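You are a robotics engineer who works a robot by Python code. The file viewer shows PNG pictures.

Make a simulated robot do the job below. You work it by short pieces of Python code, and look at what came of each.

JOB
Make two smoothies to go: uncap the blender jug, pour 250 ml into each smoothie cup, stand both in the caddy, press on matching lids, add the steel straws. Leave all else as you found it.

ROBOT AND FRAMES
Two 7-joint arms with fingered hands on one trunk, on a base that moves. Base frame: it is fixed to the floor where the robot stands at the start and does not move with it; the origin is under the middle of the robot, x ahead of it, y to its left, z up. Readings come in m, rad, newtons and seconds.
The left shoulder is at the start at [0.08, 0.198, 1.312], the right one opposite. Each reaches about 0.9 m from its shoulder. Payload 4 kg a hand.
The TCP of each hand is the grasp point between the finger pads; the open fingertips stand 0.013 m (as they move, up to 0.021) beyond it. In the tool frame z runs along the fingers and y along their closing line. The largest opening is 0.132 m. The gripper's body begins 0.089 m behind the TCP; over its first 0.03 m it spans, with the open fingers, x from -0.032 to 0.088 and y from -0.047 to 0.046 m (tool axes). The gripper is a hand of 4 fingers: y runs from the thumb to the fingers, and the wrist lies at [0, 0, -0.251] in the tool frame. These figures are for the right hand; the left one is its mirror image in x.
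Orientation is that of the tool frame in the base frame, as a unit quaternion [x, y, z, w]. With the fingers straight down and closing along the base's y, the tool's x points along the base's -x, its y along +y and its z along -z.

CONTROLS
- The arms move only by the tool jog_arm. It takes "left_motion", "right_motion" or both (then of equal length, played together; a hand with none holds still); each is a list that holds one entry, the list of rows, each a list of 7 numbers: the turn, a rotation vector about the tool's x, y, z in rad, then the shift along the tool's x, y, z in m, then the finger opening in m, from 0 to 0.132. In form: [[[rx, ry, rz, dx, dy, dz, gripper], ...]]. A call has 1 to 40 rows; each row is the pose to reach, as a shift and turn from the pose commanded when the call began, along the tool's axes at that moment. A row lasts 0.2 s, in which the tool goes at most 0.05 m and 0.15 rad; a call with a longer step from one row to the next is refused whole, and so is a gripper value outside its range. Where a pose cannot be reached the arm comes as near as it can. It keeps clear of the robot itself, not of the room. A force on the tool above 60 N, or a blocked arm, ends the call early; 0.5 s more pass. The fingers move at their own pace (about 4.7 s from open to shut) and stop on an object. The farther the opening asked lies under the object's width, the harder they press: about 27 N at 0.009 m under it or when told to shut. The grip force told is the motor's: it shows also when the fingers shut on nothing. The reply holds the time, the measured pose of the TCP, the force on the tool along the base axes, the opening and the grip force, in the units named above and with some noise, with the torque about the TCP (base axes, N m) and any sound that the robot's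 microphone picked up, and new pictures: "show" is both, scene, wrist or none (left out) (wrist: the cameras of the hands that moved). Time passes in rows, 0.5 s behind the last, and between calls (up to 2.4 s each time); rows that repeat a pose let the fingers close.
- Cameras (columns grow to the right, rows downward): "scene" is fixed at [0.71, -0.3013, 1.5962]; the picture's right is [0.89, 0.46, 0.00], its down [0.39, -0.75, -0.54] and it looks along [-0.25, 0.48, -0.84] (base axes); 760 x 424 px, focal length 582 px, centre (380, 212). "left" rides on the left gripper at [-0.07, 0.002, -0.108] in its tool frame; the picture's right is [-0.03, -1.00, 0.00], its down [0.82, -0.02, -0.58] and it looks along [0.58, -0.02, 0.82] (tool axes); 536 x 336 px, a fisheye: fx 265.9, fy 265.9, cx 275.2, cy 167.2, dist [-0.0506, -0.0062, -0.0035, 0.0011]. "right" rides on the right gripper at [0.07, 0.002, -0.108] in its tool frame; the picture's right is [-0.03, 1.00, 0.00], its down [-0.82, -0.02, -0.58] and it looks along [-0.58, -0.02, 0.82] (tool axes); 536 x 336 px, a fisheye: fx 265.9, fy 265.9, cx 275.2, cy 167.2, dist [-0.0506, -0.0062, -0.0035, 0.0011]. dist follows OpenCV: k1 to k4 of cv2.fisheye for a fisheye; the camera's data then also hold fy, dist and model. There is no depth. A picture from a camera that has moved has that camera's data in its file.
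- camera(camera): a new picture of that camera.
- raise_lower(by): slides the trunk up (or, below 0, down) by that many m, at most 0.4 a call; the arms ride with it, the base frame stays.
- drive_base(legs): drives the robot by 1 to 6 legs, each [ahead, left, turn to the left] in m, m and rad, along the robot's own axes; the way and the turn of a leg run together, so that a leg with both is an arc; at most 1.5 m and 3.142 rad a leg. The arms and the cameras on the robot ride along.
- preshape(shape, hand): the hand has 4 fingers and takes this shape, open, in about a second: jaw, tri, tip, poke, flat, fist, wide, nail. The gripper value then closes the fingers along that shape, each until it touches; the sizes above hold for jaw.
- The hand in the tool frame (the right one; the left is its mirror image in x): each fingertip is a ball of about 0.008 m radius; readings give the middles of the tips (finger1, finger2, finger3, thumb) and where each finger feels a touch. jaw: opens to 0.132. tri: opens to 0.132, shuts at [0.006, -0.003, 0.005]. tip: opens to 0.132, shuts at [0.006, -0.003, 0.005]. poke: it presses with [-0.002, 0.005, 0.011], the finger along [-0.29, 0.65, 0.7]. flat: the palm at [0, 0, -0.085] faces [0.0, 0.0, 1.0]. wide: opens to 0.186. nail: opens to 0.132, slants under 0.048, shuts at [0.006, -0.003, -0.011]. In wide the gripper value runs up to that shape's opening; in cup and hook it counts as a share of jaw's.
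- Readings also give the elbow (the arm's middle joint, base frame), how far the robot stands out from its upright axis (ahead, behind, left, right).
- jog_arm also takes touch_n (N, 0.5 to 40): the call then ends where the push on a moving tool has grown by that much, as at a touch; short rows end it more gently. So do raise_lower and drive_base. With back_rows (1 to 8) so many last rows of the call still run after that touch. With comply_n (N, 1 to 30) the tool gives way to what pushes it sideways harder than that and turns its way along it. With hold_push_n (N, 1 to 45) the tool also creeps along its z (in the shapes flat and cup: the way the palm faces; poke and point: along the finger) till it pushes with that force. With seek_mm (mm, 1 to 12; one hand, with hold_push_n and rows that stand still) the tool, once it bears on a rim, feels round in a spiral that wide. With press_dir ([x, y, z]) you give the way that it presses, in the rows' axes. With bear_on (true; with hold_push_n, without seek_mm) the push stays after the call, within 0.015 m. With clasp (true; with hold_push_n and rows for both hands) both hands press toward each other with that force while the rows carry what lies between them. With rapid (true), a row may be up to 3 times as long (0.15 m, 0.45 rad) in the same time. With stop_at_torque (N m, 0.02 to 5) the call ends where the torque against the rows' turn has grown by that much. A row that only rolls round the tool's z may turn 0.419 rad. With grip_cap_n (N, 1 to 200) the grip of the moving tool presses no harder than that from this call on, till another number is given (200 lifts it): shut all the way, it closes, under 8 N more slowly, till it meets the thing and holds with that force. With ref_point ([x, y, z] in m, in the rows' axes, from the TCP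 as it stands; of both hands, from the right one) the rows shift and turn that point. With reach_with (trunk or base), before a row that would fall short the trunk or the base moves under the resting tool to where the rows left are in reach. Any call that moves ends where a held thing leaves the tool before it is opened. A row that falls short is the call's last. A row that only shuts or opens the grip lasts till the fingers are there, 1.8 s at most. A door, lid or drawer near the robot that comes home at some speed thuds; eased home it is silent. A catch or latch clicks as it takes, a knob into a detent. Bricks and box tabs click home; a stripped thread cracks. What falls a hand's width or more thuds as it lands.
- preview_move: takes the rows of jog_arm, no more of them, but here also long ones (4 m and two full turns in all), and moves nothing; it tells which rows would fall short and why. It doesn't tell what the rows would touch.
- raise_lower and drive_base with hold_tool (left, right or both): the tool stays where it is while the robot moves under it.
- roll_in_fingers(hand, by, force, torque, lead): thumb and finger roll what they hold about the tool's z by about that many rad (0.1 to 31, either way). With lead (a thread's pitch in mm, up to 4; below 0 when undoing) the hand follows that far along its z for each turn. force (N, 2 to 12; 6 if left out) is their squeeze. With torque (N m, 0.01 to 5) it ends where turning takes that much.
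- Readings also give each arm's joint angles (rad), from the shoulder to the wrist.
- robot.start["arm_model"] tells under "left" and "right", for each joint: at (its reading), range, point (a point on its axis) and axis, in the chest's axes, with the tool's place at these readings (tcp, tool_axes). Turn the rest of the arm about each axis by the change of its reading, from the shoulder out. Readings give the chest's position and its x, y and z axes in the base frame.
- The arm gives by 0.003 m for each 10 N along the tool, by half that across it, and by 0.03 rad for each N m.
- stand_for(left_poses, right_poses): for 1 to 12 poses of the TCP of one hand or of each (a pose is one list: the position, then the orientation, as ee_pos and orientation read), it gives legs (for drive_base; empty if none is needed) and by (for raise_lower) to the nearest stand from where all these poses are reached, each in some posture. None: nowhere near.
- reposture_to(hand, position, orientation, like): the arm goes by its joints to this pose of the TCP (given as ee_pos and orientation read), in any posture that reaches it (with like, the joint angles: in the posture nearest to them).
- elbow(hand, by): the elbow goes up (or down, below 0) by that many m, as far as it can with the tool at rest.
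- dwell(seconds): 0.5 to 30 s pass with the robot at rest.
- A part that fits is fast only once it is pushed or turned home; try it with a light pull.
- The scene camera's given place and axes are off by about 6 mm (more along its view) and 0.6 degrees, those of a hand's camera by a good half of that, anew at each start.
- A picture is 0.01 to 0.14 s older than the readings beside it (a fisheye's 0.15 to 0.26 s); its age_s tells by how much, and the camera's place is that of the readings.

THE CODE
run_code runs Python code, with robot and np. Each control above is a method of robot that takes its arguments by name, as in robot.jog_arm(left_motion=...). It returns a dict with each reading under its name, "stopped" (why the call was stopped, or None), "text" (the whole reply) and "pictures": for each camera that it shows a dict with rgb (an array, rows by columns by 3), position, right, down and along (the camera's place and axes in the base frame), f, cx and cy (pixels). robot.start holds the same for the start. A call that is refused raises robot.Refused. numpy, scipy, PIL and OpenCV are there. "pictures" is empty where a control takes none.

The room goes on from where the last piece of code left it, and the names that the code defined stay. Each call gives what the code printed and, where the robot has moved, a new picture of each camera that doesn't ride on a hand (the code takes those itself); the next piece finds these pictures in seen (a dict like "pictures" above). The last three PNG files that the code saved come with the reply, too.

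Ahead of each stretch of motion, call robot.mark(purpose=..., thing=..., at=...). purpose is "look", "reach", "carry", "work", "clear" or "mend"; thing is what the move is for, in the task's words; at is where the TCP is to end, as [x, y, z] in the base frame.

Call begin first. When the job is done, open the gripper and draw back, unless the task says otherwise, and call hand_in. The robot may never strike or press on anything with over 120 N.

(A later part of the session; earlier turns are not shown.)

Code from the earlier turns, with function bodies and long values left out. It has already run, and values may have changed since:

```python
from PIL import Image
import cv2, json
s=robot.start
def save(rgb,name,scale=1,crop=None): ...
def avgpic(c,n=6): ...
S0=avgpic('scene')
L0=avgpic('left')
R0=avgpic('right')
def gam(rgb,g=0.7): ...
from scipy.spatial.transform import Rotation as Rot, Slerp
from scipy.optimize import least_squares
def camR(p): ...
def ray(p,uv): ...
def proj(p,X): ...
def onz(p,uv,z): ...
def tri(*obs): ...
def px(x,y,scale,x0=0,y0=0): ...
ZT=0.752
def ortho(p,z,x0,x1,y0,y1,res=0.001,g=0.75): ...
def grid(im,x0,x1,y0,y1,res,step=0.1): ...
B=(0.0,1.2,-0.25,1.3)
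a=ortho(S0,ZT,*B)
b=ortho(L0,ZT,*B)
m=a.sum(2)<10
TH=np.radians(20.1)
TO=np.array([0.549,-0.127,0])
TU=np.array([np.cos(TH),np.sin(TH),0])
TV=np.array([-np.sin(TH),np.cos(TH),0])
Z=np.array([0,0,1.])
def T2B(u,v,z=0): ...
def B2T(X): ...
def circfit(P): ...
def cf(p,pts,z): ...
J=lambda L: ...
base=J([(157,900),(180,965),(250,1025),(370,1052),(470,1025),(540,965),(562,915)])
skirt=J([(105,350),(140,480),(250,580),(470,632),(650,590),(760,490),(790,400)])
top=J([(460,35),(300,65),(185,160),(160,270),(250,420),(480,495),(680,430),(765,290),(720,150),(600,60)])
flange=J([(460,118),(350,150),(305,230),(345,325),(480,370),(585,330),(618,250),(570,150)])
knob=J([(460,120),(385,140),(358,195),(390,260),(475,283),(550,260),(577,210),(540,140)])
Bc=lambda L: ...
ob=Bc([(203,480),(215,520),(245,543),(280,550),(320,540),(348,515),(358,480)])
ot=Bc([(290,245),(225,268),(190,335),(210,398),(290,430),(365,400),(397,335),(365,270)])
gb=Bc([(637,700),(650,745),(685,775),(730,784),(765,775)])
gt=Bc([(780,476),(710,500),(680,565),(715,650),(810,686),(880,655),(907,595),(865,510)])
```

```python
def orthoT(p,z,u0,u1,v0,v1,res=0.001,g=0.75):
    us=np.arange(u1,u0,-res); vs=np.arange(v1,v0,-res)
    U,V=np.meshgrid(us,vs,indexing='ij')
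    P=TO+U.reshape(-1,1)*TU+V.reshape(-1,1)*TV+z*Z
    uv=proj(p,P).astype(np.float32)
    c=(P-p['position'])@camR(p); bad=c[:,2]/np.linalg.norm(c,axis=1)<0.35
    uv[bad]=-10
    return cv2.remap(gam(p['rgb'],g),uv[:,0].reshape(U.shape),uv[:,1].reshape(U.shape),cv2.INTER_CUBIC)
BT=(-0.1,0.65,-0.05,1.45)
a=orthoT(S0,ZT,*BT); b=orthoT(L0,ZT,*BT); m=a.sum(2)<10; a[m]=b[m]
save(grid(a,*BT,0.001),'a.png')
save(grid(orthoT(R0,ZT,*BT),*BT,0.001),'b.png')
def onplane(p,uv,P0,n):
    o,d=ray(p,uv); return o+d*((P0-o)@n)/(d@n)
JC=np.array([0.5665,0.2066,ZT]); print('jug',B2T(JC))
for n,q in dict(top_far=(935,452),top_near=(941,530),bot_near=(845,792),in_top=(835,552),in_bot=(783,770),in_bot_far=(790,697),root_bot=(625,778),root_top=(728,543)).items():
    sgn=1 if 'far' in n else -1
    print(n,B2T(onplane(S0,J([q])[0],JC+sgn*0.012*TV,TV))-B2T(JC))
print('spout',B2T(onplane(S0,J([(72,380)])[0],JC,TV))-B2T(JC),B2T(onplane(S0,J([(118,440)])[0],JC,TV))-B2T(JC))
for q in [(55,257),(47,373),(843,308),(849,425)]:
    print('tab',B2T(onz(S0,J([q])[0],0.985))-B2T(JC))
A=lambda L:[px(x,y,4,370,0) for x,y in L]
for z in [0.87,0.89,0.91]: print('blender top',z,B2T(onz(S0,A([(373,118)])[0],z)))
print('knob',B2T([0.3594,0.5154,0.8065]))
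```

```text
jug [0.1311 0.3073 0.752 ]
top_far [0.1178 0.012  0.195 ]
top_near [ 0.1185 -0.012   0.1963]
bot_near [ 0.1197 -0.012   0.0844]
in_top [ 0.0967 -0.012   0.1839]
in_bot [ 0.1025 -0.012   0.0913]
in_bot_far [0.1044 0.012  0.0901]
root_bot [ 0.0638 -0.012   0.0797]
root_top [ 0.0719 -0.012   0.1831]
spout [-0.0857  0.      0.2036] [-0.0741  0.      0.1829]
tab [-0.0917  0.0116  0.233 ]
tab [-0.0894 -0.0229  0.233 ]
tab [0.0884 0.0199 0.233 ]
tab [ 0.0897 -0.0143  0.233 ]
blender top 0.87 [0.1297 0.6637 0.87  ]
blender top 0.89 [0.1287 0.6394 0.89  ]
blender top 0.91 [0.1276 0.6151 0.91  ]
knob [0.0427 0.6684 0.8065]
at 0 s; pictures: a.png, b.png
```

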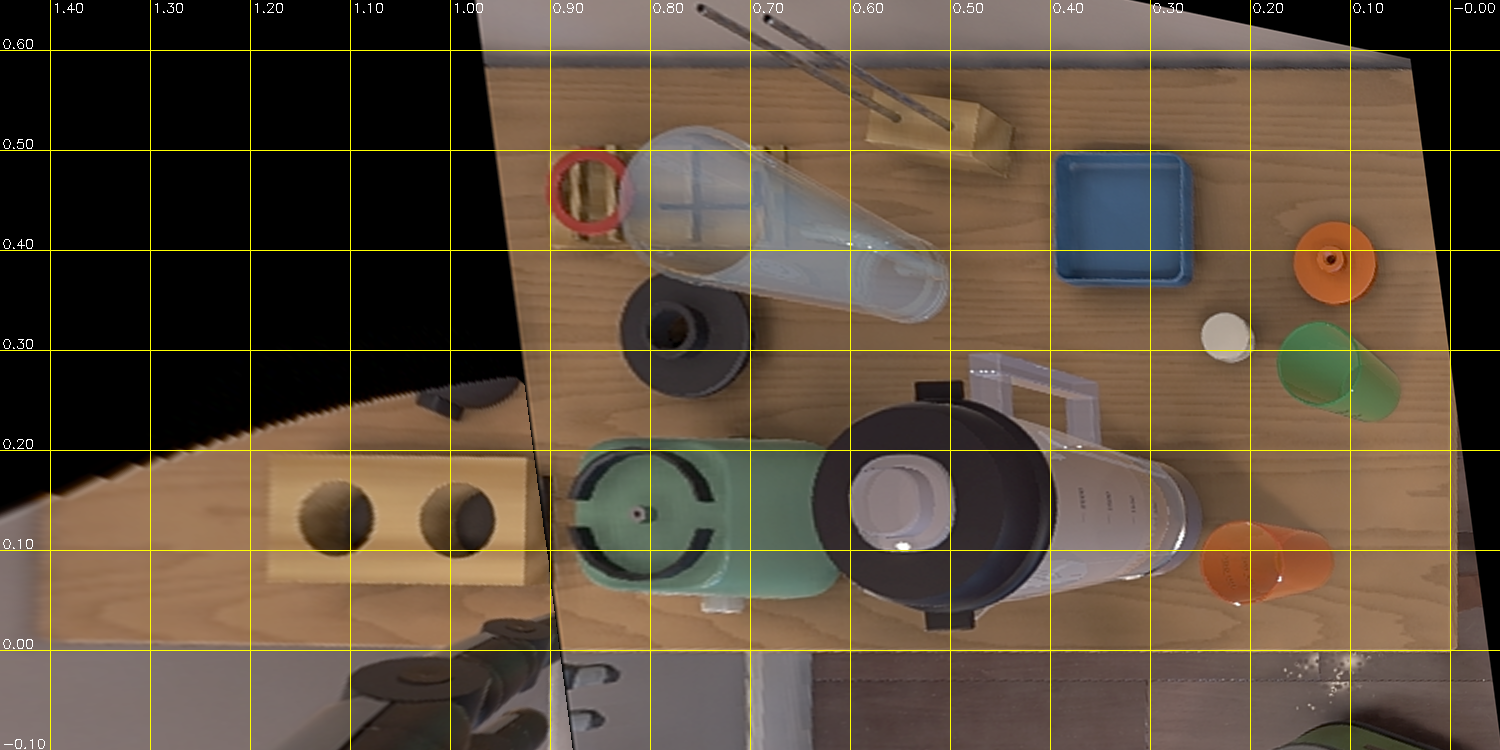

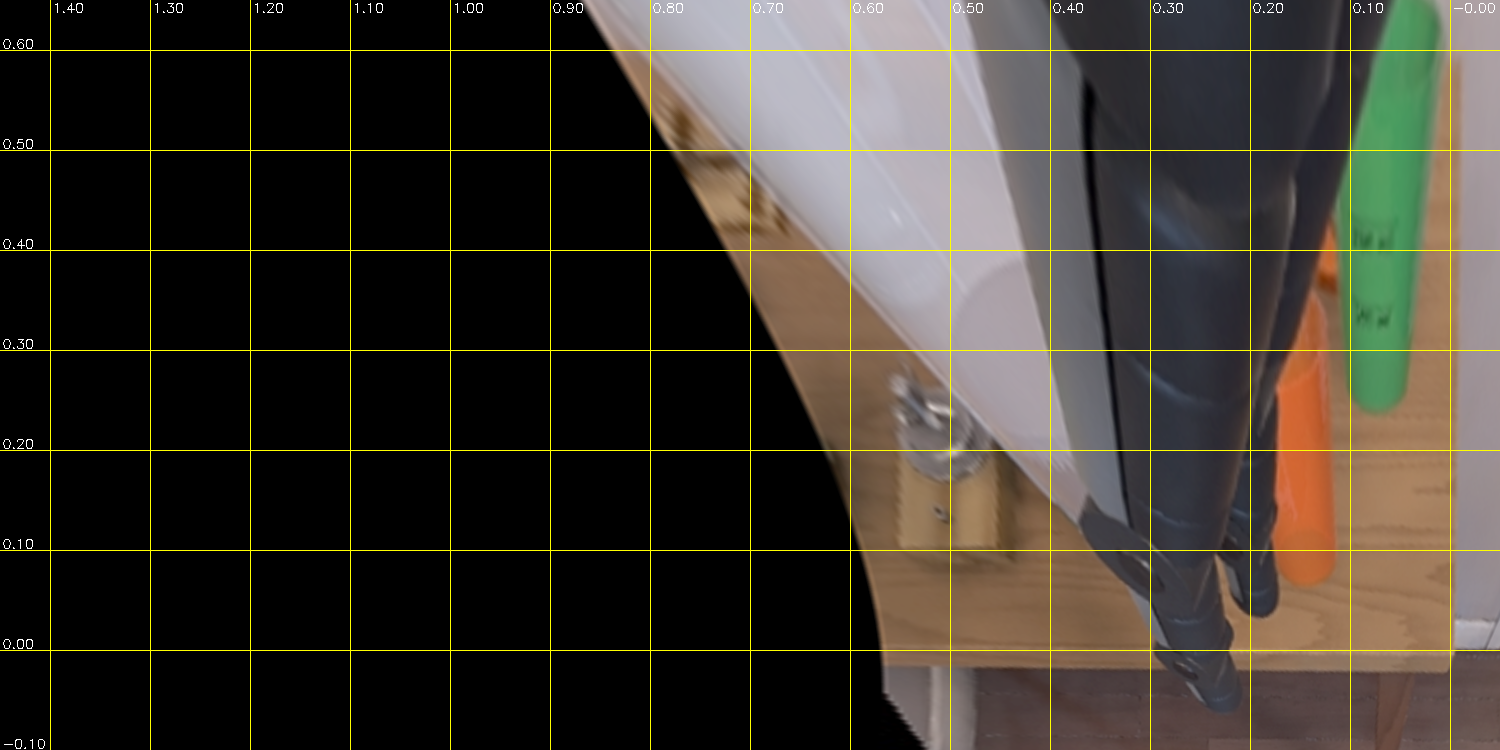

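```python
AM=s['arm_model']
def fk(h,q):
    m=AM[h]; Rm=np.eye(3); t=np.zeros(3); pts=[];axs=[]
    for i in range(7):
        p=np.array(m['point'][i]); a=np.array(m['axis'][i]); a=a/np.linalg.norm(a)
        pts.append(Rm@p+t); axs.append(Rm@a)
        th=q[i]-m['at'][i]; K=np.array([[0,-a[2],a[1]],[a[2],0,-a[0]],[-a[1],a[0],0]])
        Ri=np.eye(3)+np.sin(th)*K+(1-np.cos(th))*K@K
        t=t+Rm@(p-Ri@p); Rm=Rm@Ri
    return Rm@np.array(m['tcp'])+t, Rm@np.array(m['tool_axes']).T, np.array(pts), np.array(axs)
def Rz(a): return Rot.from_rotvec([0,0,a]).as_matrix()
def RV(v): return Rot.from_rotvec(v).as_matrix()
def ik(h,P,Rt,chest,q0,w=0.002):
    cp,cR=chest; Pl=cR.T@(P-cp); Rl=cR.T@Rt
    rg=np.array(AM[h]['range']); q0=np.clip(q0,rg[:,0]+1e-3,rg[:,1]-1e-3)
    def f(q):
        p,Rm,_,_=fk(h,q); return np.r_[(p-Pl)*3,Rot.from_matrix(Rm@Rl.T).as_rotvec(),w*(q-q0)]
    r=least_squares(f,q0,bounds=(rg[:,0],rg[:,1]),max_nfev=60)
    pts=fk(h,r.x)[2]@cR.T+cp
    return r.x,np.linalg.norm(r.fun[:6]),pts
def chestT(u,v,hd_deg,z): return (T2B(u,v,z),Rz(TH+np.radians(hd_deg)))
def dirT(hd,pitch=0):
    a=np.radians(hd);b=np.radians(pitch); return np.cos(b)*(np.cos(a)*TU+np.sin(a)*TV)-np.sin(b)*Z
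def toolR(h,hd,pitch):
    # z heads hd (deg, from the table's u), pitched down; camera on the top/front side
    z=dirT(hd,pitch); up=dirT(hd,pitch-90); x=up if h=='right' else -up
    return np.array([x,np.cross(z,x),z]).T
for n,q in dict(fl=(585,560),fr=(400,826),br=(160,690),col_fr=(265,690),col_br=(185,650),estop=(528,574)).items():
    print(n,[onz(S0,px(*q,2),z).round(3) for z in (0.2,0.25)])
print(tri((S0,px(528,574,2)),(L0,px(766,187,2))))
print('robot in table frame',B2T([0,0,0]))
print('column front',onz(L0,px(738,288,2),0.22),onz(L0,px(735,345,2),0.22))
save(gam(S0['rgb'],0.6),'a.png',3,(0,0,330,424))
```

```text
fl [array([0.187, 0.196, 0.2  ]), array([0.206, 0.179, 0.25 ])]
fr [array([ 0.18 , -0.195,  0.2  ]), array([ 0.199, -0.198,  0.25 ])]
br [array([-0.185, -0.2  ,  0.2  ]), array([-0.153, -0.204,  0.25 ])]
col_fr [array([-0.07, -0.14,  0.2 ]), array([-0.042, -0.145,  0.25 ])]
col_br [array([-0.194, -0.146,  0.2  ]), array([-0.162, -0.151,  0.25 ])]
estop [array([0.131, 0.144, 0.2  ]), array([0.152, 0.128, 0.25 ])]
(array([0.1444, 0.1293, 0.2471]), [0.006, 0.006])
robot in table frame [-0.4719  0.3079  0.    ]
column front [-0.0825  0.1298  0.22  ] [-0.2195  0.1049  0.22  ]
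at 0 s; pictures: a.png
```

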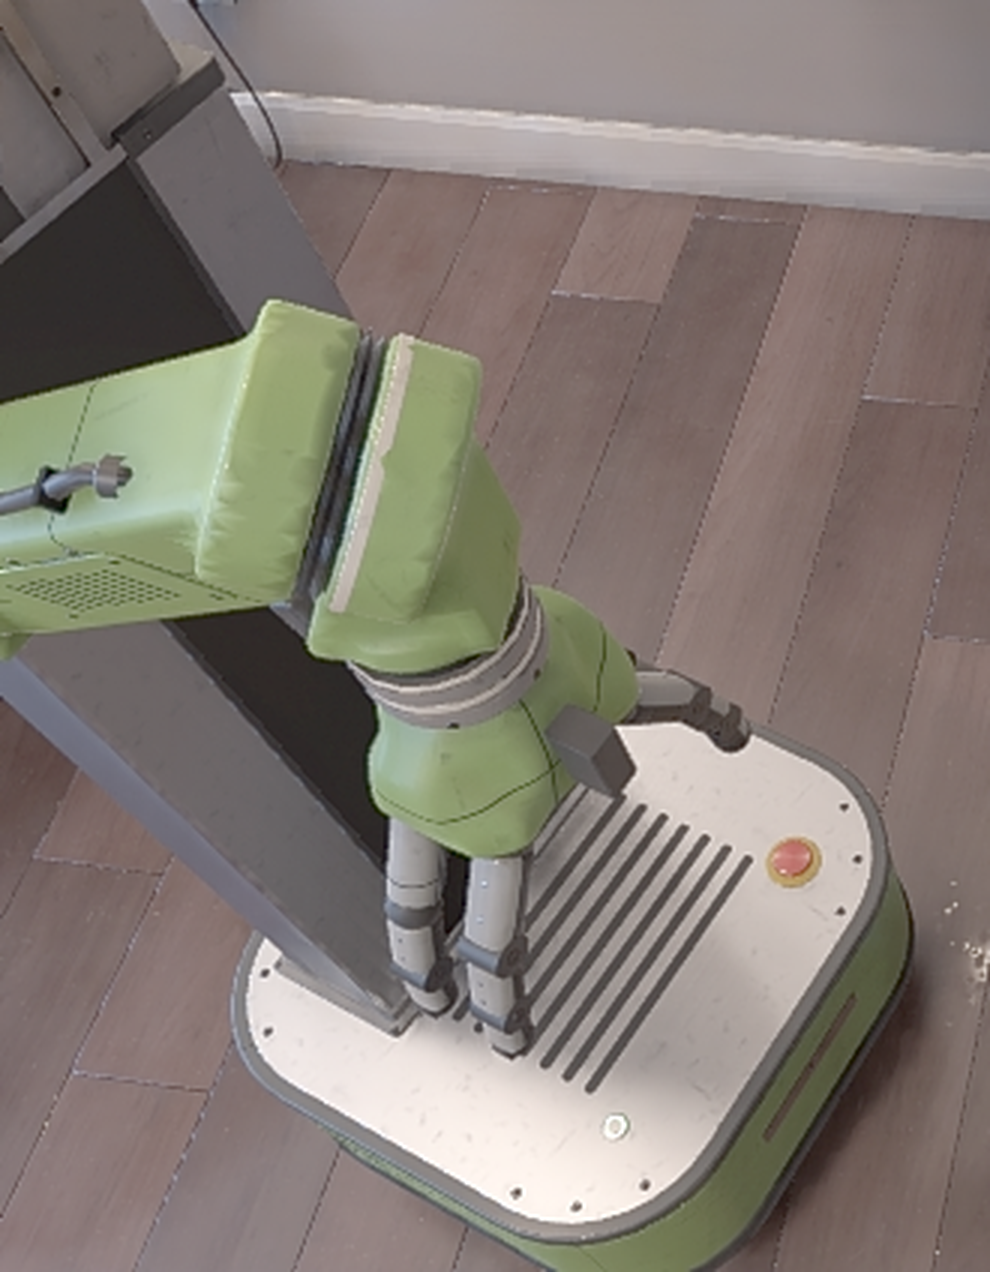

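```python
def pose(r,h): return np.array(r[h+'_ee_pos'],float),Rot.from_quat(r[h+'_orientation']).as_matrix()
P,Rm=pose(s,'right')
for n,q,xx in [('pip',(915,324),0.030),('dip',(874,240),0.028),('tip',(838,228),0.018),('dipL',(216,260),0.028),('tipL',(265,240),0.018)]:
    X=onplane(R0,px(*q,2),P+Rm[:,0]*xx,Rm[:,0]); print(n,Rm.T@(X-P))
save(gam(S0['rgb'],0.6),'a.png',6,(110,170,270,370))
# jug wall radius from silhouette rays
def sil(p,uv,C):
    o,d=ray(p,uv); dh=d[:2]; t=((C[:2]-o[:2])@dh)/(dh@dh); X=o+t*d
    return np.linalg.norm(X[:2]-C[:2]),X[2]-ZT
for q in [(121,500),(128,600),(140,700),(152,800),(722,560),(680,665),(628,790),(580,880)]:
    print(q,sil(S0,J([q])[0],JC))
for q in [(370,698),(362,772),(355,843),(348,908)]:
    o,d=ray(S0,J([q])[0])
    for t in np.arange(0.6,1.1,0.0005):
        X=o+t*d
        if np.linalg.norm(X[:2]-JC[:2])<0.056+0.085*(X[2]-ZT): print('mark',X[2]-ZT); break
save(gam(R0['rgb'],1.0),'b.png',8,(440,150,536,336))
```

```text
pip [ 0.03    0.0622 -0.05  ]
dip [ 0.028   0.076  -0.0133]
tip [0.018  0.0836 0.0156]
dipL [ 0.028  -0.0748 -0.0152]
tipL [ 0.018  -0.0803  0.0166]
(121, 500) (np.float64(0.07236265467324306), np.float64(0.1653979167528865))
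(128, 600) (np.float64(0.06910678619195605), np.float64(0.1235634831463126))
(140, 700) (np.float64(0.06425207072668858), np.float64(0.07810720768401702))
(152, 800) (np.float64(0.05896635716773649), np.float64(0.028708913445712803))
(722, 560) (np.float64(0.07257649579661193), np.float64(0.18072097756640204))
(680, 665) (np.float64(0.0701927722903706), np.float64(0.13582186366846327))
(628, 790) (np.float64(0.06655723257422277), np.float64(0.07630503654030929))
(580, 880) (np.float64(0.06092969582980848), np.float64(0.027018985764774683))
mark 0.18920089419849884
mark 0.1543280676160128
mark 0.11818749110092441
mark 0.08285852130463978
at 0 s; pictures: a.png, b.png
```

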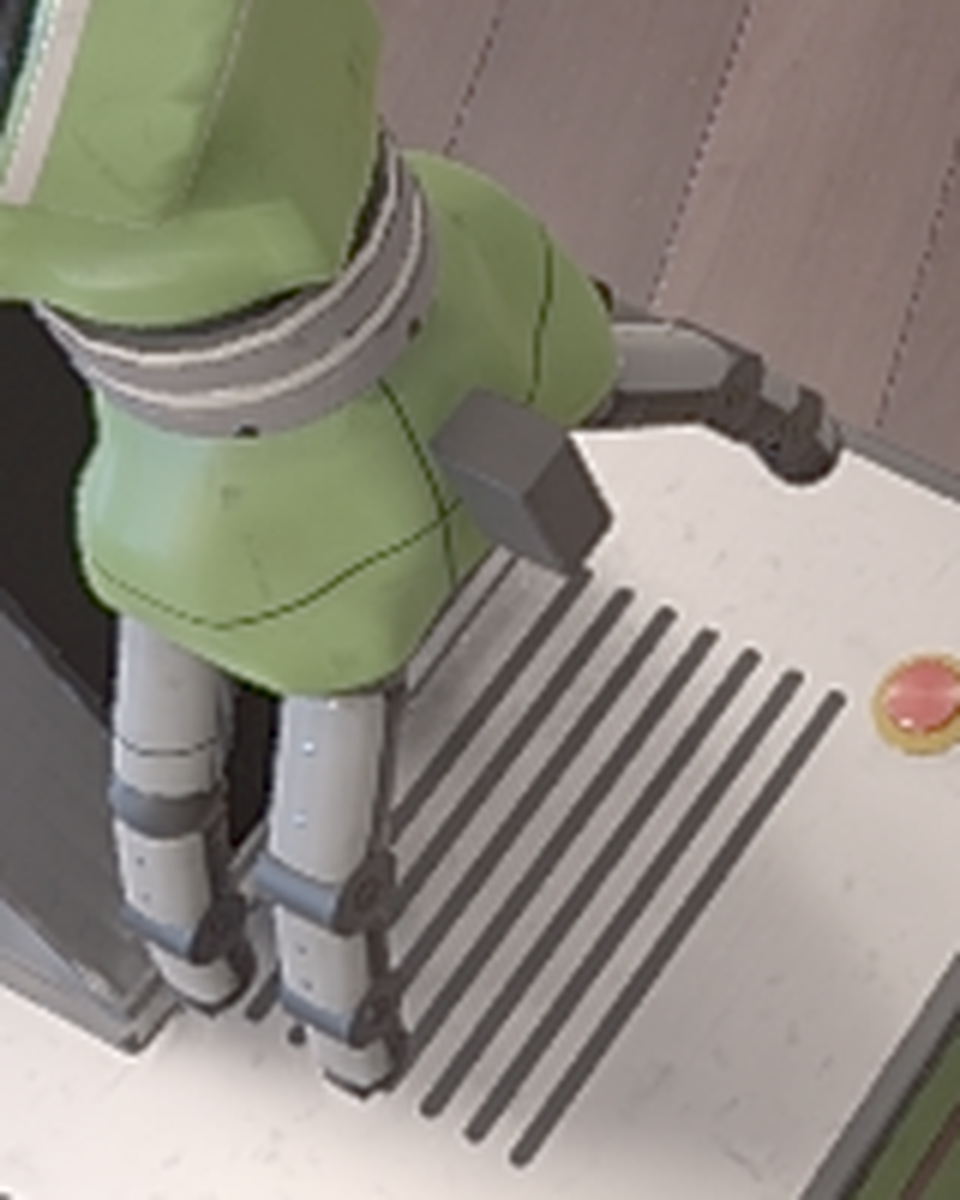

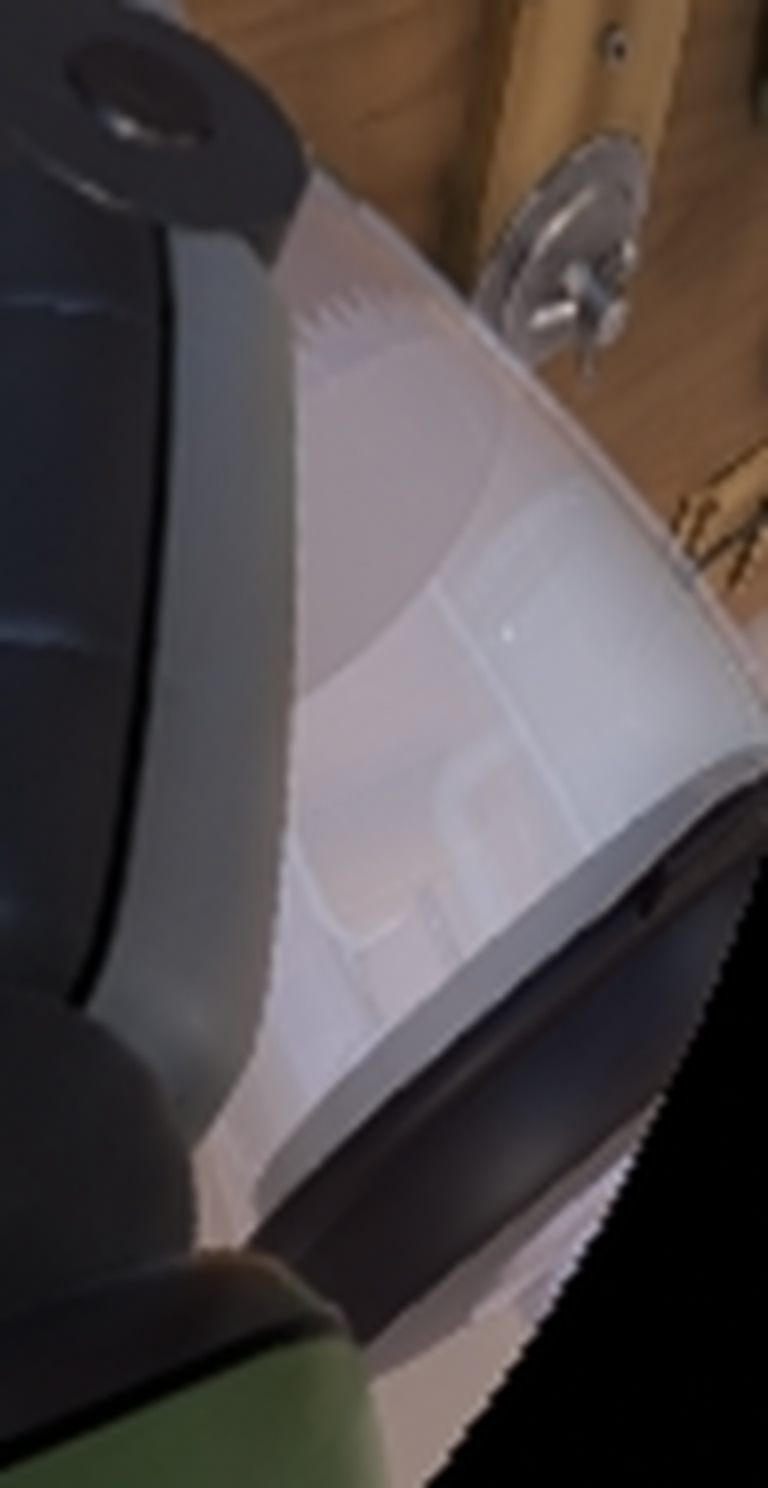

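```python
for n,qs,qr in [('pip',(740,390),(915,324)),('dip',(812,432),(874,240)),('dipL',(385,1020),(216,260))]:
    X,e=tri((S0,px(*qs,6,110,170)),(R0,px(*qr,2))); print(n,Rm.T@(X-P),e)
def circ(C,r,n=Z,N=72):
    n=n/np.linalg.norm(n); a=np.cross(n,[1,0,0.1]); a/=np.linalg.norm(a); b=np.cross(n,a); t=np.linspace(0,2*np.pi,N)
    return np.array(C)+r*(np.outer(np.cos(t),a)+np.outer(np.sin(t),b))
def overlay(p,curves,name,scale=3,crop=None,g=0.75,col=(0,255,255)):
    H,W=p['rgb'].shape[:2]; crop=crop or (0,0,W,H)
    im=np.array(Image.fromarray(gam(p['rgb'],g)).crop(crop).resize((int((crop[2]-crop[0])*scale),int((crop[3]-crop[1])*scale)),Image.LANCZOS))
    for c in curves:
        uv=(proj(p,c)-np.array(crop[:2])+.5)*scale-.5
        for q in uv:
            if abs(q).max()<1e4: cv2.circle(im,(int(round(q[0])),int(round(q[1]))),1 if len(uv)>1 else 3,col,-1)
    Image.fromarray(im).save(name)
W=P-0.251*Rm[:,2]
_,_,pts,axs=fk('right',s['right_joint angles']); pts=pts+s['chest position']
overlay(S0,[circ(W,0.062,W-S0['position']),W[None],np.linspace(W,pts[3],31),np.linspace(W,P,26)],'a.png',4,(0,80,280,370))
ring=A([(255,105),(275,58),(350,30),(412,33),(470,62),(497,115),(480,165),(395,198),(335,190),(275,155)])
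ringL=[px(x,y,2) for x,y in [(328,3),(360,28),(410,45),(460,47),(520,30),(565,3)]]
for z in [0.86,0.87,0.88,0.89]:
    c,r_,_=cf(S0,ring,z); c2,r2,_=cf(L0,ringL,z); print(z,B2T(c),r_,B2T(c2),r2)
```

```text
pip [-0.0014  0.0888 -0.0057] [0.0141, 0.0141]
dip [0.0015 0.1045 0.0427] [0.0122, 0.0122]
dipL [-0.0008 -0.08    0.0163] [0.0243, 0.0243]
0.86 [0.1315 0.6814 0.    ] 0.058728597793653324 [0.1386 0.6652 0.    ] 0.06305563065570396
0.87 [0.131  0.6692 0.    ] 0.05793087166225321 [0.1358 0.6643 0.    ] 0.06005869003517889
0.88 [0.1304 0.657  0.    ] 0.05713314553084927 [0.1329 0.6633 0.    ] 0.057061749414670626
0.89 [0.1299 0.6447 0.    ] 0.05633541939945316 [0.1301 0.6624 0.    ] 0.05406480879414395
at 0 s; pictures: a.png
```

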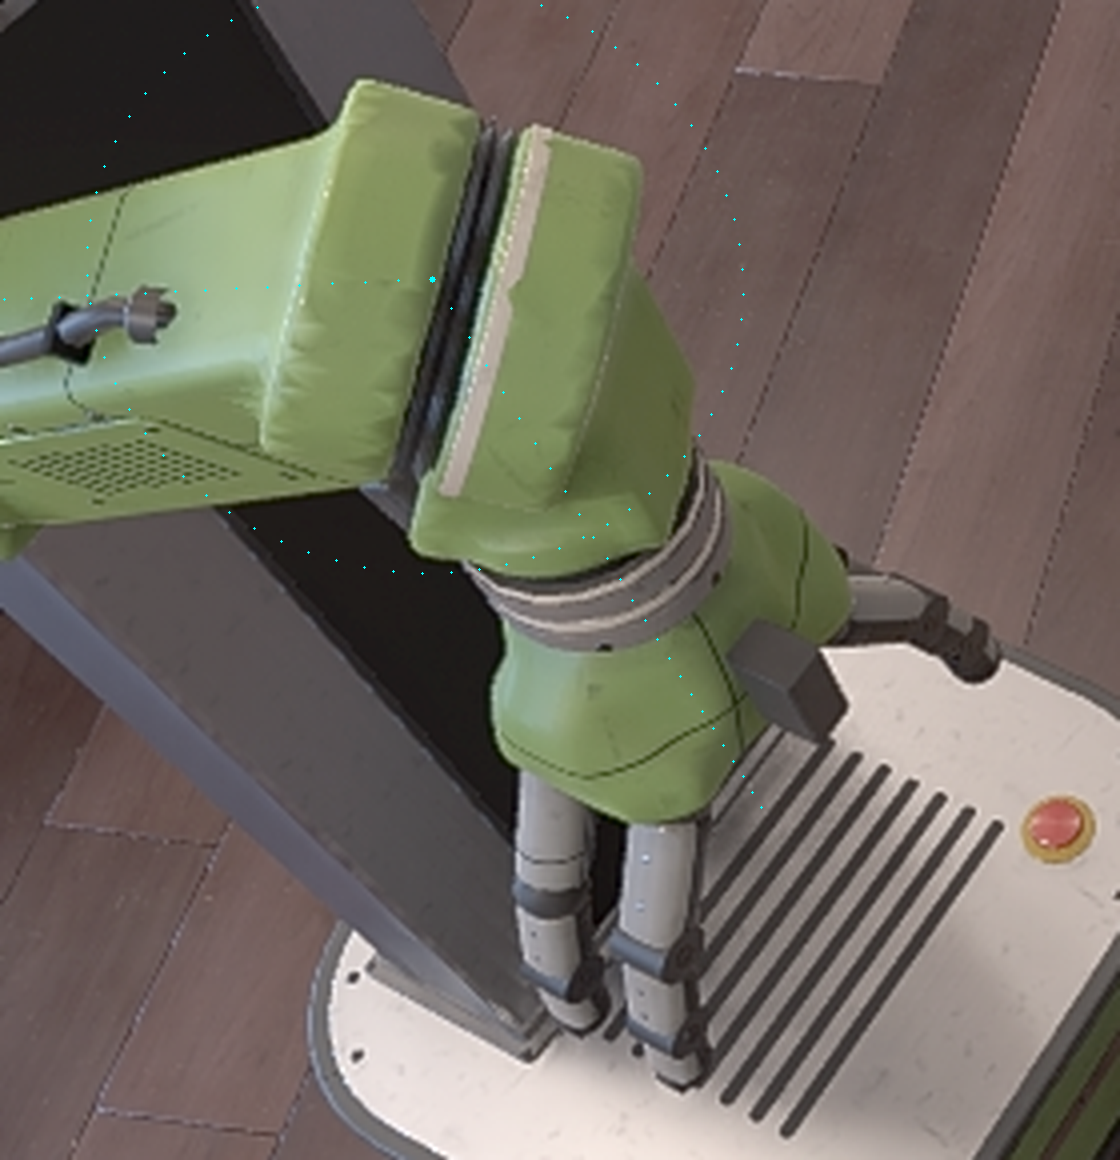

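```python
def tips(r,h):
    P,Rm=pose(r,h); return P+np.array(r[h+'_fingertips'])@Rm.T
cv=[circ(t,0.008,t-S0['position'],24) for h in ['left','right'] for t in tips(s,h)]
overlay(S0,cv,'a.png',8,(120,220,260,365),0.6)
overlay(S0,cv,'b.png',14,(350,0,420,35),0.6)
overlay(L0,[circ(t,0.008,t-L0['position'],40) for t in tips(s,'left')],'c.png',3,(60,80,480,240),0.5)
```

```text
at 0 s; pictures: a.png, b.png, c.png
```

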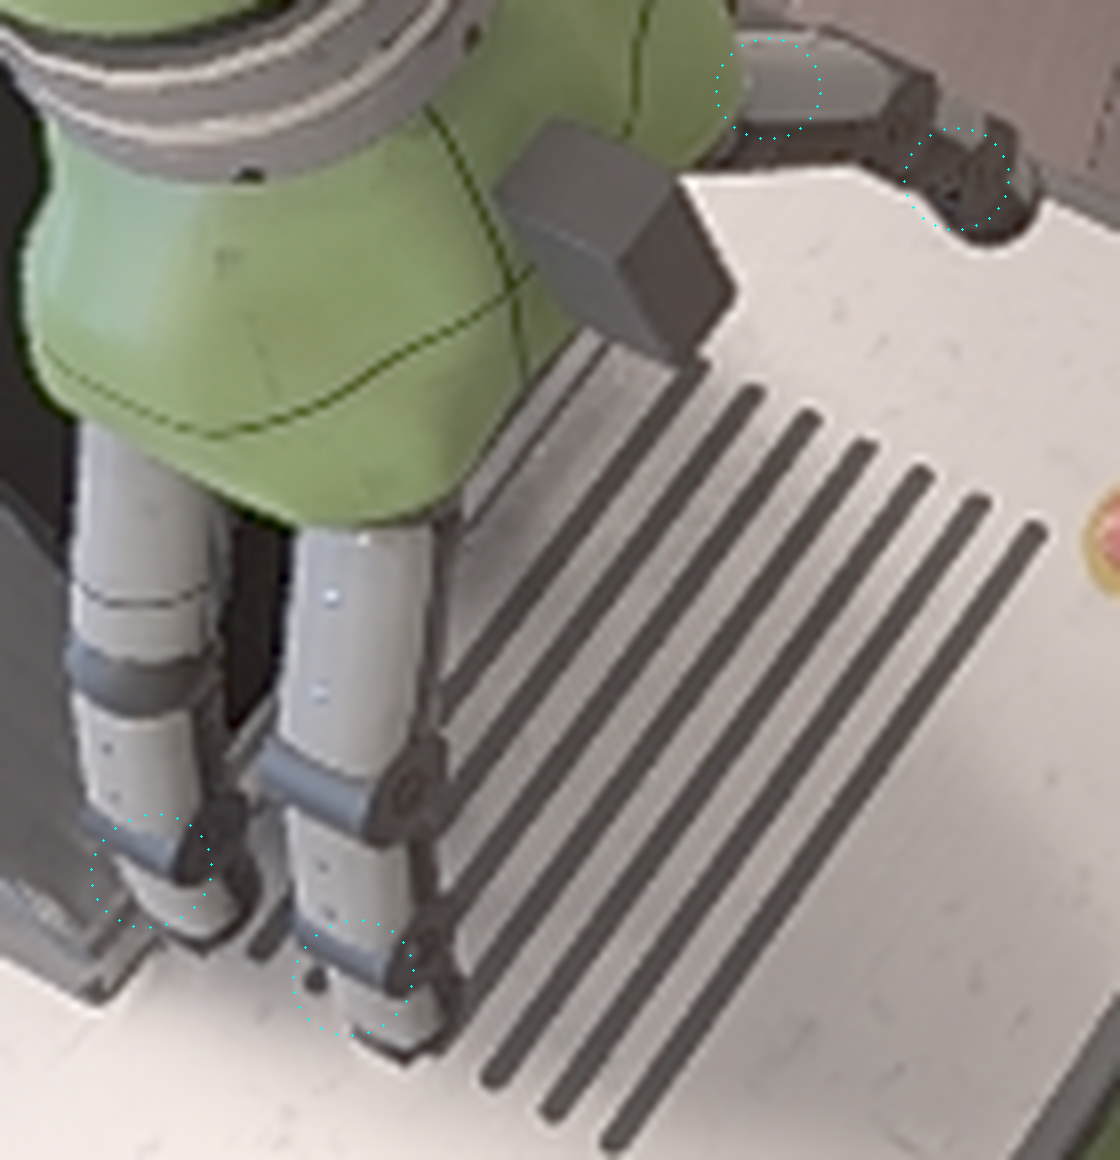

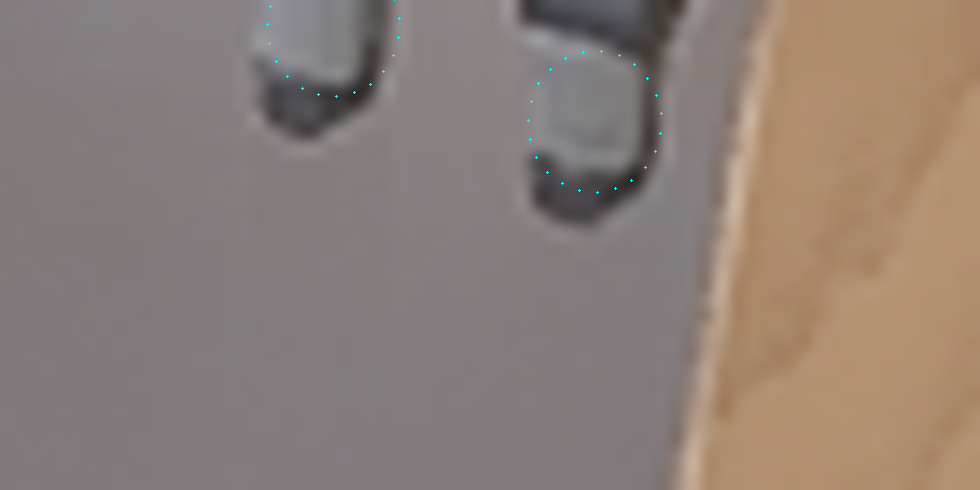

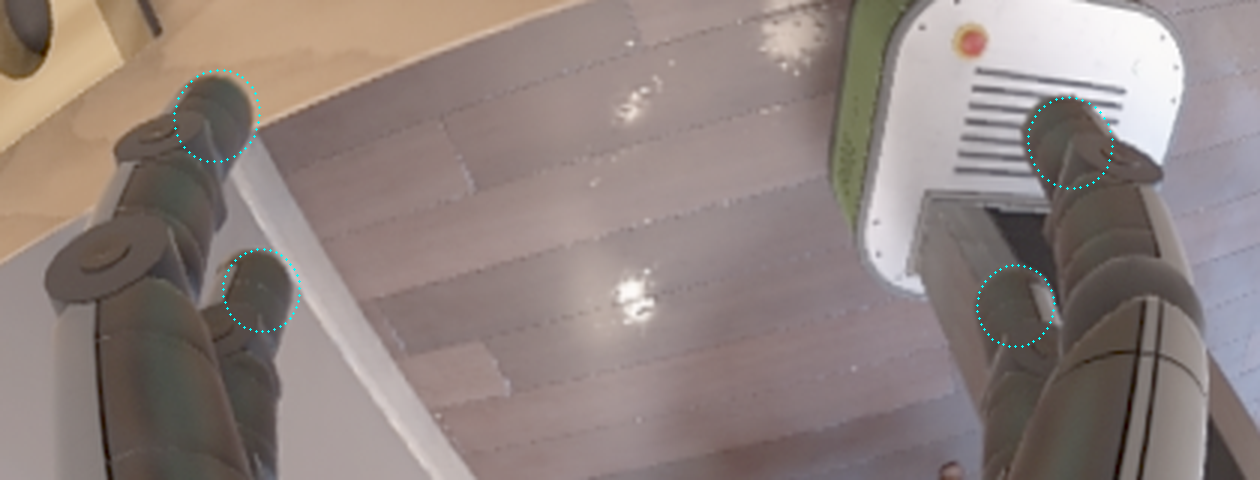

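```python
CAL={'scene':np.zeros(6),'left':np.zeros(6),'right':np.zeros(6)}
def cal(p,c,x=None):
    x=CAL[c] if x is None else x
    q=dict(p); M=camR(p); q['position']=np.array(p['position'])+M@x[3:]; M=M@RV(x[:3])
    q['right'],q['down'],q['along']=M.T; return q
tr=tips(s,'right'); tl=tips(s,'left')
known=[(tr[1],proj(S0,tr[1])[0]+[3.6,2.2]),(tr[2],proj(S0,tr[2])[0]+[4.6,3.3]),(tr[3],proj(S0,tr[3])[0]+[4.6,2.9]),(tl[2],proj(S0,tl[2])[0]+[-1.2,2.6]),(tl[3],proj(S0,tl[3])[0]+[-0.5,2.2])]
pairs=[(px(675,792,2),R0,px(38,408,4,270,80)),(px(180,200,4,370,0),L0,px(530,92,2)),(px(528,574,2),L0,px(766,187,2)),(px(450,12,4,370,0),L0,px(443,146,5))]
def res(x):
    p=cal(S0,'scene',x); r=[]
    for X,uv in known: r+=list((proj(p,X)[0]-uv)/0.8)
    for a,q,b in pairs:
        o1,d1=ray(p,a);o2,d2=ray(q,b); n=np.cross(d1,d2); r.append((o1-o2)@n/np.linalg.norm(n)/0.005)
    return np.r_[r,x[:3]/0.008,x[3:]/[0.005,0.005,0.008]]
o=least_squares(res,np.zeros(6)); print(o.x,o.fun); CAL['scene']=o.x
S=cal(S0,'scene')
print('corner',tri((S,px(675,792,2)),(R0,px(38,408,4,270,80))))
print('caddy',tri((S,px(450,12,4,370,0)),(L0,px(443,146,5))))
for z in [0.745,0.752,0.76]:
    print(z,'edge S',[B2T(onz(S,px(*q,2),z))[:2] for q in [(675,792),(727,465),(808,0)]],'L',[B2T(onz(L0,px(*q,2),z))[:2] for q in [(50,384),(290,246),(560,147),(1000,73)]],'R',[B2T(onz(R0,px(*q,4,270,80),z))[:2] for q in [(38,408),(570,232),(295,937)]])
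print('jug base',cf(S,base,ZT)); print('ob',cf(S,ob,ZT)); print('gb',cf(S,gb,ZT))
```

```text
[ 0.0028 -0.0022  0.0112 -0.0009  0.0005 -0.0037] [-0.6909  0.5077  0.1442 -0.612   0.1553  0.3299  0.8266 -0.2516 -0.0597 -0.0727 -0.4145  0.1281 -0.5861 -0.6505  0.3464 -0.2718  1.3977 -0.1705  0.1004
 -0.4654]
corner (array([ 0.5441, -0.1298,  0.7569]), [0.001, 0.001])
caddy (array([0.4096, 0.7567, 0.7712]), [0.0016, 0.0016])
0.745 edge S [array([-0.0064,  0.0031]), array([-0.0071,  0.2812]), array([-0.0009,  0.9044])] L [array([0.0053, 1.4126]), array([-0.0016,  0.8766]), array([-0.0057,  0.6679]), array([-0.0086,  0.2854])] R [array([ 0.0027, -0.005 ]), array([0.0007, 0.2182]), array([ 0.6042, -0.009 ])]
0.752 edge S [array([-0.0056,  0.0013]), array([-0.0063,  0.2771]), array([-0.0001,  0.8951])] L [array([0.0069, 1.3961]), array([0.0001, 0.8717]), array([-0.0039,  0.6674]), array([-0.0067,  0.2932])] R [array([-0.0025, -0.0031]), array([-0.0044,  0.2154]), array([ 0.5861, -0.007 ])]
0.76 edge S [array([-0.0046, -0.0008]), array([-0.0054,  0.2724]), array([0.0007, 0.8846])] L [array([0.0087, 1.3773]), array([0.0021, 0.866 ]), array([-0.0018,  0.6669]), array([-0.0046,  0.302 ])] R [array([-0.0085, -0.0009]), array([-0.0103,  0.2121]), array([ 0.5654, -0.0048])]
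jug base (array([0.5636, 0.2062]), np.float64(0.05843750457578239), np.float64(0.0007039759972523298))
ob (array([0.5779, 0.0407]), np.float64(0.030417797284112275), np.float64(0.00036817484077147813))
gb (array([0.7605, 0.0313]), np.float64(0.028885784473250947), np.float64(0.0003092050770268775))
at 0 s; pictures: none, as the robot has not moved
```

```python
ZT=0.755
JC=np.r_[cf(S,base,ZT)[0],ZT]; OC=np.r_[cf(S,ob,ZT)[0],ZT]; GC=np.r_[cf(S,gb,ZT)[0],ZT]
print(B2T(JC),B2T(OC),B2T(GC))
PHI=18; PSI=6; HG=0.122
RG=toolR('left',-90+PHI,PSI); PG=JC+HG*Z-0.004*RG[:,2]
def jugR(sig,tilt):
    sdir=dirT(sig); a=np.cross(Z,sdir); return RV(a*np.radians(tilt))@np.array([sdir,a,Z]).T
RJ0=jugR(180,0); gP=RJ0.T@(PG-JC); gR=RJ0.T@RG; LIP=np.array([0.087,0,0.215])
def pourpose(lip,sig,tilt):
    Rj=jugR(sig,tilt); return lip+Rj@(gP-LIP),Rj@gR
qL0=np.array(s['left_joint angles']); qR0=np.array(s['right_joint angles'])
def interp(A_,B_,n):
    sl=Slerp([0,1],Rot.from_matrix([A_[1],B_[1]])); return [(A_[0]+(B_[0]-A_[0])*t,sl(t).as_matrix()) for t in np.linspace(0,1,n+1)[1:]]
def track(h,chest,q,way,n=6,verbose=False):
    p,Rm,_,_=fk(h,q); cur=(chest[0]+chest[1]@p,chest[1]@Rm); out=[]
    for w in way:
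        em=0
        for P_,R_ in interp(cur,w,n):
            q,e,pts=ik(h,P_,R_,chest,q,0.01); em=max(em,e)
        cur=w; out.append(round(em,3))
        if verbose: print(h,q.round(2),'err %.3f'%em,'elbow',B2T(pts[3]).round(3),'wrist',B2T(pts[5]).round(3))
    return out,q
wayL=[(PG-0.1*RG[:,2]+0.03*Z,RG),(PG,RG),pourpose(OC+0.15*Z,-140,55),pourpose(OC+0.15*Z,-140,78),pourpose(GC+0.15*Z,-145,60),pourpose(GC+0.15*Z,-145,85)]
for st in [(-0.28,0.42,-10),(-0.24,0.42,0),(-0.2,0.45,0),(-0.24,0.36,0),(-0.2,0.33,0)]:
    ch=chestT(*st,1.42)
    Rk=toolR('right',180,90)
    wayR=[(JC+0.34*Z,Rk),(JC+0.275*Z,Rk),(T2B(0.43,0.32,1.0),Rk),(T2B(0.43,0.32,0.84),Rk),(T2B(0.5,0.06,0.82),Rk)]
    print(st,[float(e) for e in track('left',ch,qL0,wayL,4)[0]],[float(e) for e in track('right',ch,qR0,wayR,3)[0]])
```

```text
[0.1281 0.306  0.755 ] [0.0848 0.1462 0.755 ] [0.2525 0.0749 0.755 ]
(-0.28, 0.42, -10) [0.0, 0.0, 0.303, 0.295, 0.244, 0.233] [0.0, 0.0, 0.121, 0.264, 0.462]
(-0.24, 0.42, 0) [0.0, 0.0, 0.328, 0.32, 0.263, 0.251] [0.036, 0.0, 0.001, 0.093, 0.299]
(-0.2, 0.45, 0) [0.0, 0.0, 0.399, 0.391, 0.324, 0.287] [0.03, 0.0, 0.0, 0.001, 0.23]
(-0.24, 0.36, 0) [0.0, 0.0, 0.257, 0.25, 0.196, 0.185] [0.03, 0.0, 0.001, 0.121, 0.272]
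(-0.2, 0.33, 0) [0.0, 0.0, 0.254, 0.248, 0.194, 0.156] [0.036, 0.0, 0.0, 0.056, 0.175]
at 0 s; pictures: none, as the robot has not moved
```

```python
ch=chestT(-0.2,0.45,0,1.42)
track('left',ch,qL0,wayL,6,True)
track('right',ch,qR0,wayR,6,True)
rng=np.random.default_rng(0)
def allik(h,ps,ch,N=14):
    rg=np.array(AM[h]['range']); sol=[]
    for i in range(N):
        q,e,pts=ik(h,*ps,ch,rg[:,0]+(rg[:,1]-rg[:,0])*rng.random(7),1e-4)
        if e<2e-3 and not any(np.sign(q[5])==np.sign(k[5]) and abs(q[4]-k[4])<1 and abs(q[6]-k[6])<1 for k in sol): sol.append(q)
    return sorted(sol,key=lambda q:q[5])
for w in wayL: print([q.round(2) for q in allik('left',w,ch)])
```

```text
left [-0.03 -0.79  0.66  1.16  2.07 -1.44 -0.12] err 0.000 elbow [-0.225  0.65   1.131] wrist [0.019 0.642 0.944]
left [-0.53 -0.48  0.51  0.94  2.29 -0.97 -0.47] err 0.000 elbow [-0.152  0.665  1.104] wrist [0.05  0.548 0.904]
left [-0.74 -0.05 -0.21  1.49  2.86 -0.49 -2.02] err 0.399 elbow [-0.134  0.659  1.081] wrist [0.068 0.474 0.943]
left [-0.78 -0.06 -0.21  1.56  2.86 -0.53 -2.41] err 0.394 elbow [-0.136  0.662  1.081] wrist [0.065 0.462 0.962]
left [-0.69  0.46 -0.21  0.92  2.86 -0.58 -2.06] err 0.332 elbow [-0.006  0.551  1.116] wrist [0.199 0.382 0.961]
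left [-0.72  0.45 -0.21  0.97  2.86 -0.67 -2.45] err 0.291 elbow [-0.009  0.548  1.115] wrist [0.195 0.368 0.974]
right [-0.22 -1.13  1.66  1.55  1.84  2.86  0.49] err 0.030 elbow [-0.156  0.244  1.221] wrist [0.122 0.305 1.339]
right [-0.21 -0.93  1.34  1.62  1.96  2.74  0.6 ] err 0.007 elbow [-0.155  0.244  1.18 ] wrist [0.128 0.306 1.281]
right [-0.12  0.53  0.53  0.71  2.35  2.22  0.91] err 0.000 elbow [0.126 0.282 1.225] wrist [0.43  0.32  1.251]
right [-0.12  0.92 -0.1   0.39  2.73  1.44  1.28] err 0.001 elbow [0.158 0.286 1.232] wrist [0.43  0.32  1.092]
right [ 0.3   1.06 -0.21  0.33  2.8   1.24  0.93] err 0.230 elbow [0.161 0.164 1.253] wrist [0.417 0.086 1.102]
[array([-0.03, -0.95,  1.11,  0.74,  2.13, -1.46, -0.26])]
[array([-0.53, -0.6 ,  0.98,  0.44,  2.44, -1.07, -0.62]), array([-0.53, -0.3 ,  0.1 ,  1.25, -1.42,  0.94,  2.25])]
[array([-1.24,  0.29, -0.34,  0.96, -2.06, -1.22, -2.72]), array([-1.24,  0.  ,  0.49,  0.26,  0.3 ,  1.37, -0.19])]
[array([-1.22,  0.05, -0.04,  1.03,  0.32,  1.12, -0.6 ])]
[]
[]
at 0 s; pictures: none, as the robot has not moved
```

```python
for st in [(-0.2,0.36,15),(-0.22,0.32,15),(-0.23,0.33,20),(-0.18,0.34,10)]:
    print(st)
    ch=chestT(*st,1.425); ch2=chestT(*st,1.27)
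    q,e,_=ik('left',*wayL[0],ch,np.array([-0.1,-0.5,0.4,1.0,-1.4,1.2,2.25]),1e-3); print(q,e)
    e,q=track('left',ch,q,wayL[:2],4,True)
    e,q=track('left',ch2,q,wayL[1:],6,True)
    Rk=toolR('right',180,90)
    e,q=track('right',ch,qR0,[(JC+0.31*Z,Rk),(JC+0.272*Z,Rk)],3,True)
    e,q=track('right',ch2,q,[(T2B(0.497,0.168,0.9),Rk),(T2B(0.497,0.168,0.82),Rk)],4,True)
```

```text
(-0.2, 0.36, 15)
[ 0.0922 -0.5231  0.5013  1.1346 -2.2904  1.8965  2.0747] 3.887715563387647e-06
left [ 0.09 -0.52  0.5   1.13 -2.29  1.9   2.07] err 0.000 elbow [-0.223  0.553  1.111] wrist [0.019 0.642 0.944]
left [-0.36 -0.34  0.4   0.93 -1.81  1.38  2.16] err 0.000 elbow [-0.184  0.572  1.102] wrist [0.05  0.548 0.904]
left [-0.36 -0.74  0.76  1.42 -2.01  1.35  2.66] err 0.000 elbow [-0.247  0.578  0.979] wrist [0.05  0.548 0.904]
left [-1.19 -0.61  0.72  1.26  0.55  0.59 -0.2 ] err 0.003 elbow [-0.199  0.604  0.97 ] wrist [-0.025  0.369  0.874]
left [-1.16 -0.65  0.75  1.34  0.33  0.53 -0.36] err 0.000 elbow [-0.204  0.608  0.973] wrist [-0.019  0.374  0.899]
left [-0.92  0.1   0.47  0.77 -0.24  0.51  0.55] err 0.000 elbow [-0.065  0.485  0.982] wrist [0.164 0.308 0.879]
left [-0.91  0.06  0.52  0.86 -0.52  0.54  0.39] err 0.000 elbow [-0.069  0.491  0.982] wrist [0.169 0.311 0.908]
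right [-0.27 -1.09  1.47  1.68  1.84  2.86  0.8 ] err 0.000 elbow [-0.119  0.162  1.205] wrist [0.128 0.306 1.316]
right [-0.27 -0.95  1.21  1.76  1.94  2.76  0.89] err 0.000 elbow [-0.122  0.16   1.174] wrist [0.128 0.306 1.278]
right [0.3  0.61 0.59 0.63 2.28 2.32 0.68] err 0.000 elbow [0.193 0.179 1.106] wrist [0.497 0.168 1.151]
right [0.3  0.64 0.38 0.64 2.45 2.04 0.85] err 0.000 elbow [0.19  0.179 1.079] wrist [0.497 0.168 1.071]
(-0.22, 0.32, 15)
[ 0.2196 -0.4152  0.4871  1.0578 -2.4344  2.065   1.9868] 4.6340312188459805e-06
left [ 0.22 -0.42  0.49  1.06 -2.43  2.07  1.99] err 0.000 elbow [-0.212  0.521  1.107] wrist [0.019 0.642 0.944]
left [-0.19 -0.28  0.39  0.88 -1.98  1.56  2.11] err 0.000 elbow [-0.185  0.531  1.101] wrist [0.05  0.548 0.904]
left [-0.19 -0.67  0.75  1.38 -2.11  1.57  2.59] err 0.000 elbow [-0.249  0.527  0.974] wrist [0.05  0.548 0.904]
left [-1.02 -0.49  0.37  1.56  0.34  0.42  0.1 ] err 0.003 elbow [-0.241  0.574  0.951] wrist [-0.025  0.37   0.874]
left [-0.99 -0.51  0.38  1.65 -0.01  0.39  0.06] err 0.000 elbow [-0.245  0.576  0.952] wrist [-0.019  0.374  0.899]
left [-0.82  0.15  0.29  0.96 -0.5   0.48  0.82] err 0.000 elbow [-0.086  0.463  0.967] wrist [0.164 0.308 0.879]
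left [-0.81  0.11  0.33  1.05 -0.76  0.54  0.64] err 0.000 elbow [-0.089  0.467  0.967] wrist [0.169 0.311 0.908]
right [-0.36 -0.95  1.51  1.49  1.84  2.86  0.89] err 0.000 elbow [-0.105  0.14   1.205] wrist [0.128 0.306 1.316]
right [-0.36 -0.82  1.27  1.59  1.94  2.76  0.99] err 0.000 elbow [-0.107  0.138  1.175] wrist [0.128 0.306 1.278]
right [0.23 0.74 0.48 0.56 2.35 2.23 0.81] err 0.000 elbow [0.191 0.158 1.123] wrist [0.497 0.168 1.151]
right [0.23 0.8  0.25 0.54 2.51 1.94 0.97] err 0.000 elbow [0.191 0.158 1.101] wrist [0.497 0.168 1.071]
(-0.23, 0.33, 20)
[ 0.0432 -0.3454  0.4738  1.0065 -2.3331  1.949   2.066 ] 3.563970534881e-06
left [ 0.04 -0.35  0.47  1.01 -2.33  1.95  2.07] err 0.000 elbow [-0.223  0.542  1.105] wrist [0.019 0.642 0.944]
left [-0.33 -0.17  0.36  0.8  -1.93  1.51  2.13] err 0.000 elbow [-0.186  0.543  1.101] wrist [0.05  0.548 0.904]
left [-0.33 -0.57  0.74  1.31 -2.09  1.51  2.63] err 0.000 elbow [-0.25   0.541  0.969] wrist [0.05  0.548 0.904]
left [-1.06 -0.37  0.29  1.53  0.26  0.37  0.2 ] err 0.002 elbow [-0.251  0.566  0.943] wrist [-0.025  0.37   0.874]
left [-1.04 -0.38  0.31  1.62 -0.12  0.36  0.19] err 0.000 elbow [-0.254  0.567  0.944] wrist [-0.019  0.374  0.899]
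left [-0.89  0.31  0.17  0.87 -0.5   0.53  0.8 ] err 0.000 elbow [-0.084  0.458  0.979] wrist [0.164 0.308 0.879]
left [-0.88  0.27  0.21  0.98 -0.75  0.58  0.61] err 0.000 elbow [-0.089  0.463  0.977] wrist [0.169 0.311 0.908]
right [-0.21 -1.01  1.5   1.57  1.84  2.86  0.83] err 0.000 elbow [-0.114  0.154  1.205] wrist [0.128 0.306 1.316]
right [-0.21 -0.88  1.25  1.66  1.94  2.76  0.93] err 0.000 elbow [-0.117  0.153  1.174] wrist [0.128 0.306 1.278]
right [0.35 0.71 0.51 0.58 2.33 2.25 0.76] err 0.000 elbow [0.191 0.169 1.119] wrist [0.497 0.168 1.151]
right [0.35 0.76 0.29 0.57 2.5  1.97 0.92] err 0.000 elbow [0.191 0.169 1.095] wrist [0.497 0.168 1.071]
(-0.18, 0.34, 10)
[ 0.3726 -0.5956  0.5083  1.1818 -2.5151  2.1441  1.8956] 6.811131333215285e-06
left [ 0.37 -0.6   0.51  1.18 -2.52  2.14  1.9 ] err 0.000 elbow [-0.199  0.51   1.116] wrist [0.019 0.642 0.944]
left [-0.18 -0.47  0.43  1.   -1.91  1.49  2.11] err 0.000 elbow [-0.181  0.548  1.106] wrist [0.05  0.548 0.904]
left [-0.17 -0.86  0.76  1.51 -2.05  1.48  2.57] err 0.000 elbow [-0.245  0.547  0.99 ] wrist [0.05  0.548 0.904]
left [-1.19 -0.69  0.64  1.42  0.64  0.66 -0.32] err 0.005 elbow [-0.179  0.616  0.972] wrist [-0.025  0.369  0.874]
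left [-1.15 -0.74  0.67  1.5   0.44  0.58 -0.5 ] err 0.000 elbow [-0.186  0.621  0.976] wrist [-0.019  0.374  0.899]
left [-0.85 -0.07  0.47  1.   -0.2   0.44  0.55] err 0.000 elbow [-0.067  0.492  0.963] wrist [0.164 0.308 0.879]
left [-0.83 -0.1   0.52  1.08 -0.52  0.47  0.43] err 0.000 elbow [-0.07   0.496  0.964] wrist [0.169 0.311 0.908]
right [-0.47 -1.05  1.49  1.62  1.84  2.86  0.92] err 0.000 elbow [-0.1    0.134  1.205] wrist [0.128 0.306 1.316]
right [-0.47 -0.91  1.24  1.7   1.94  2.76  1.01] err 0.000 elbow [-0.103  0.132  1.174] wrist [0.128 0.306 1.278]
right [0.16 0.58 0.64 0.63 2.28 2.33 0.72] err 0.000 elbow [0.193 0.163 1.105] wrist [0.497 0.168 1.151]
right [0.16 0.6  0.42 0.64 2.45 2.06 0.89] err 0.000 elbow [0.19  0.163 1.076] wrist [0.497 0.168 1.071]
at 0 s; pictures: none, as the robot has not moved
```

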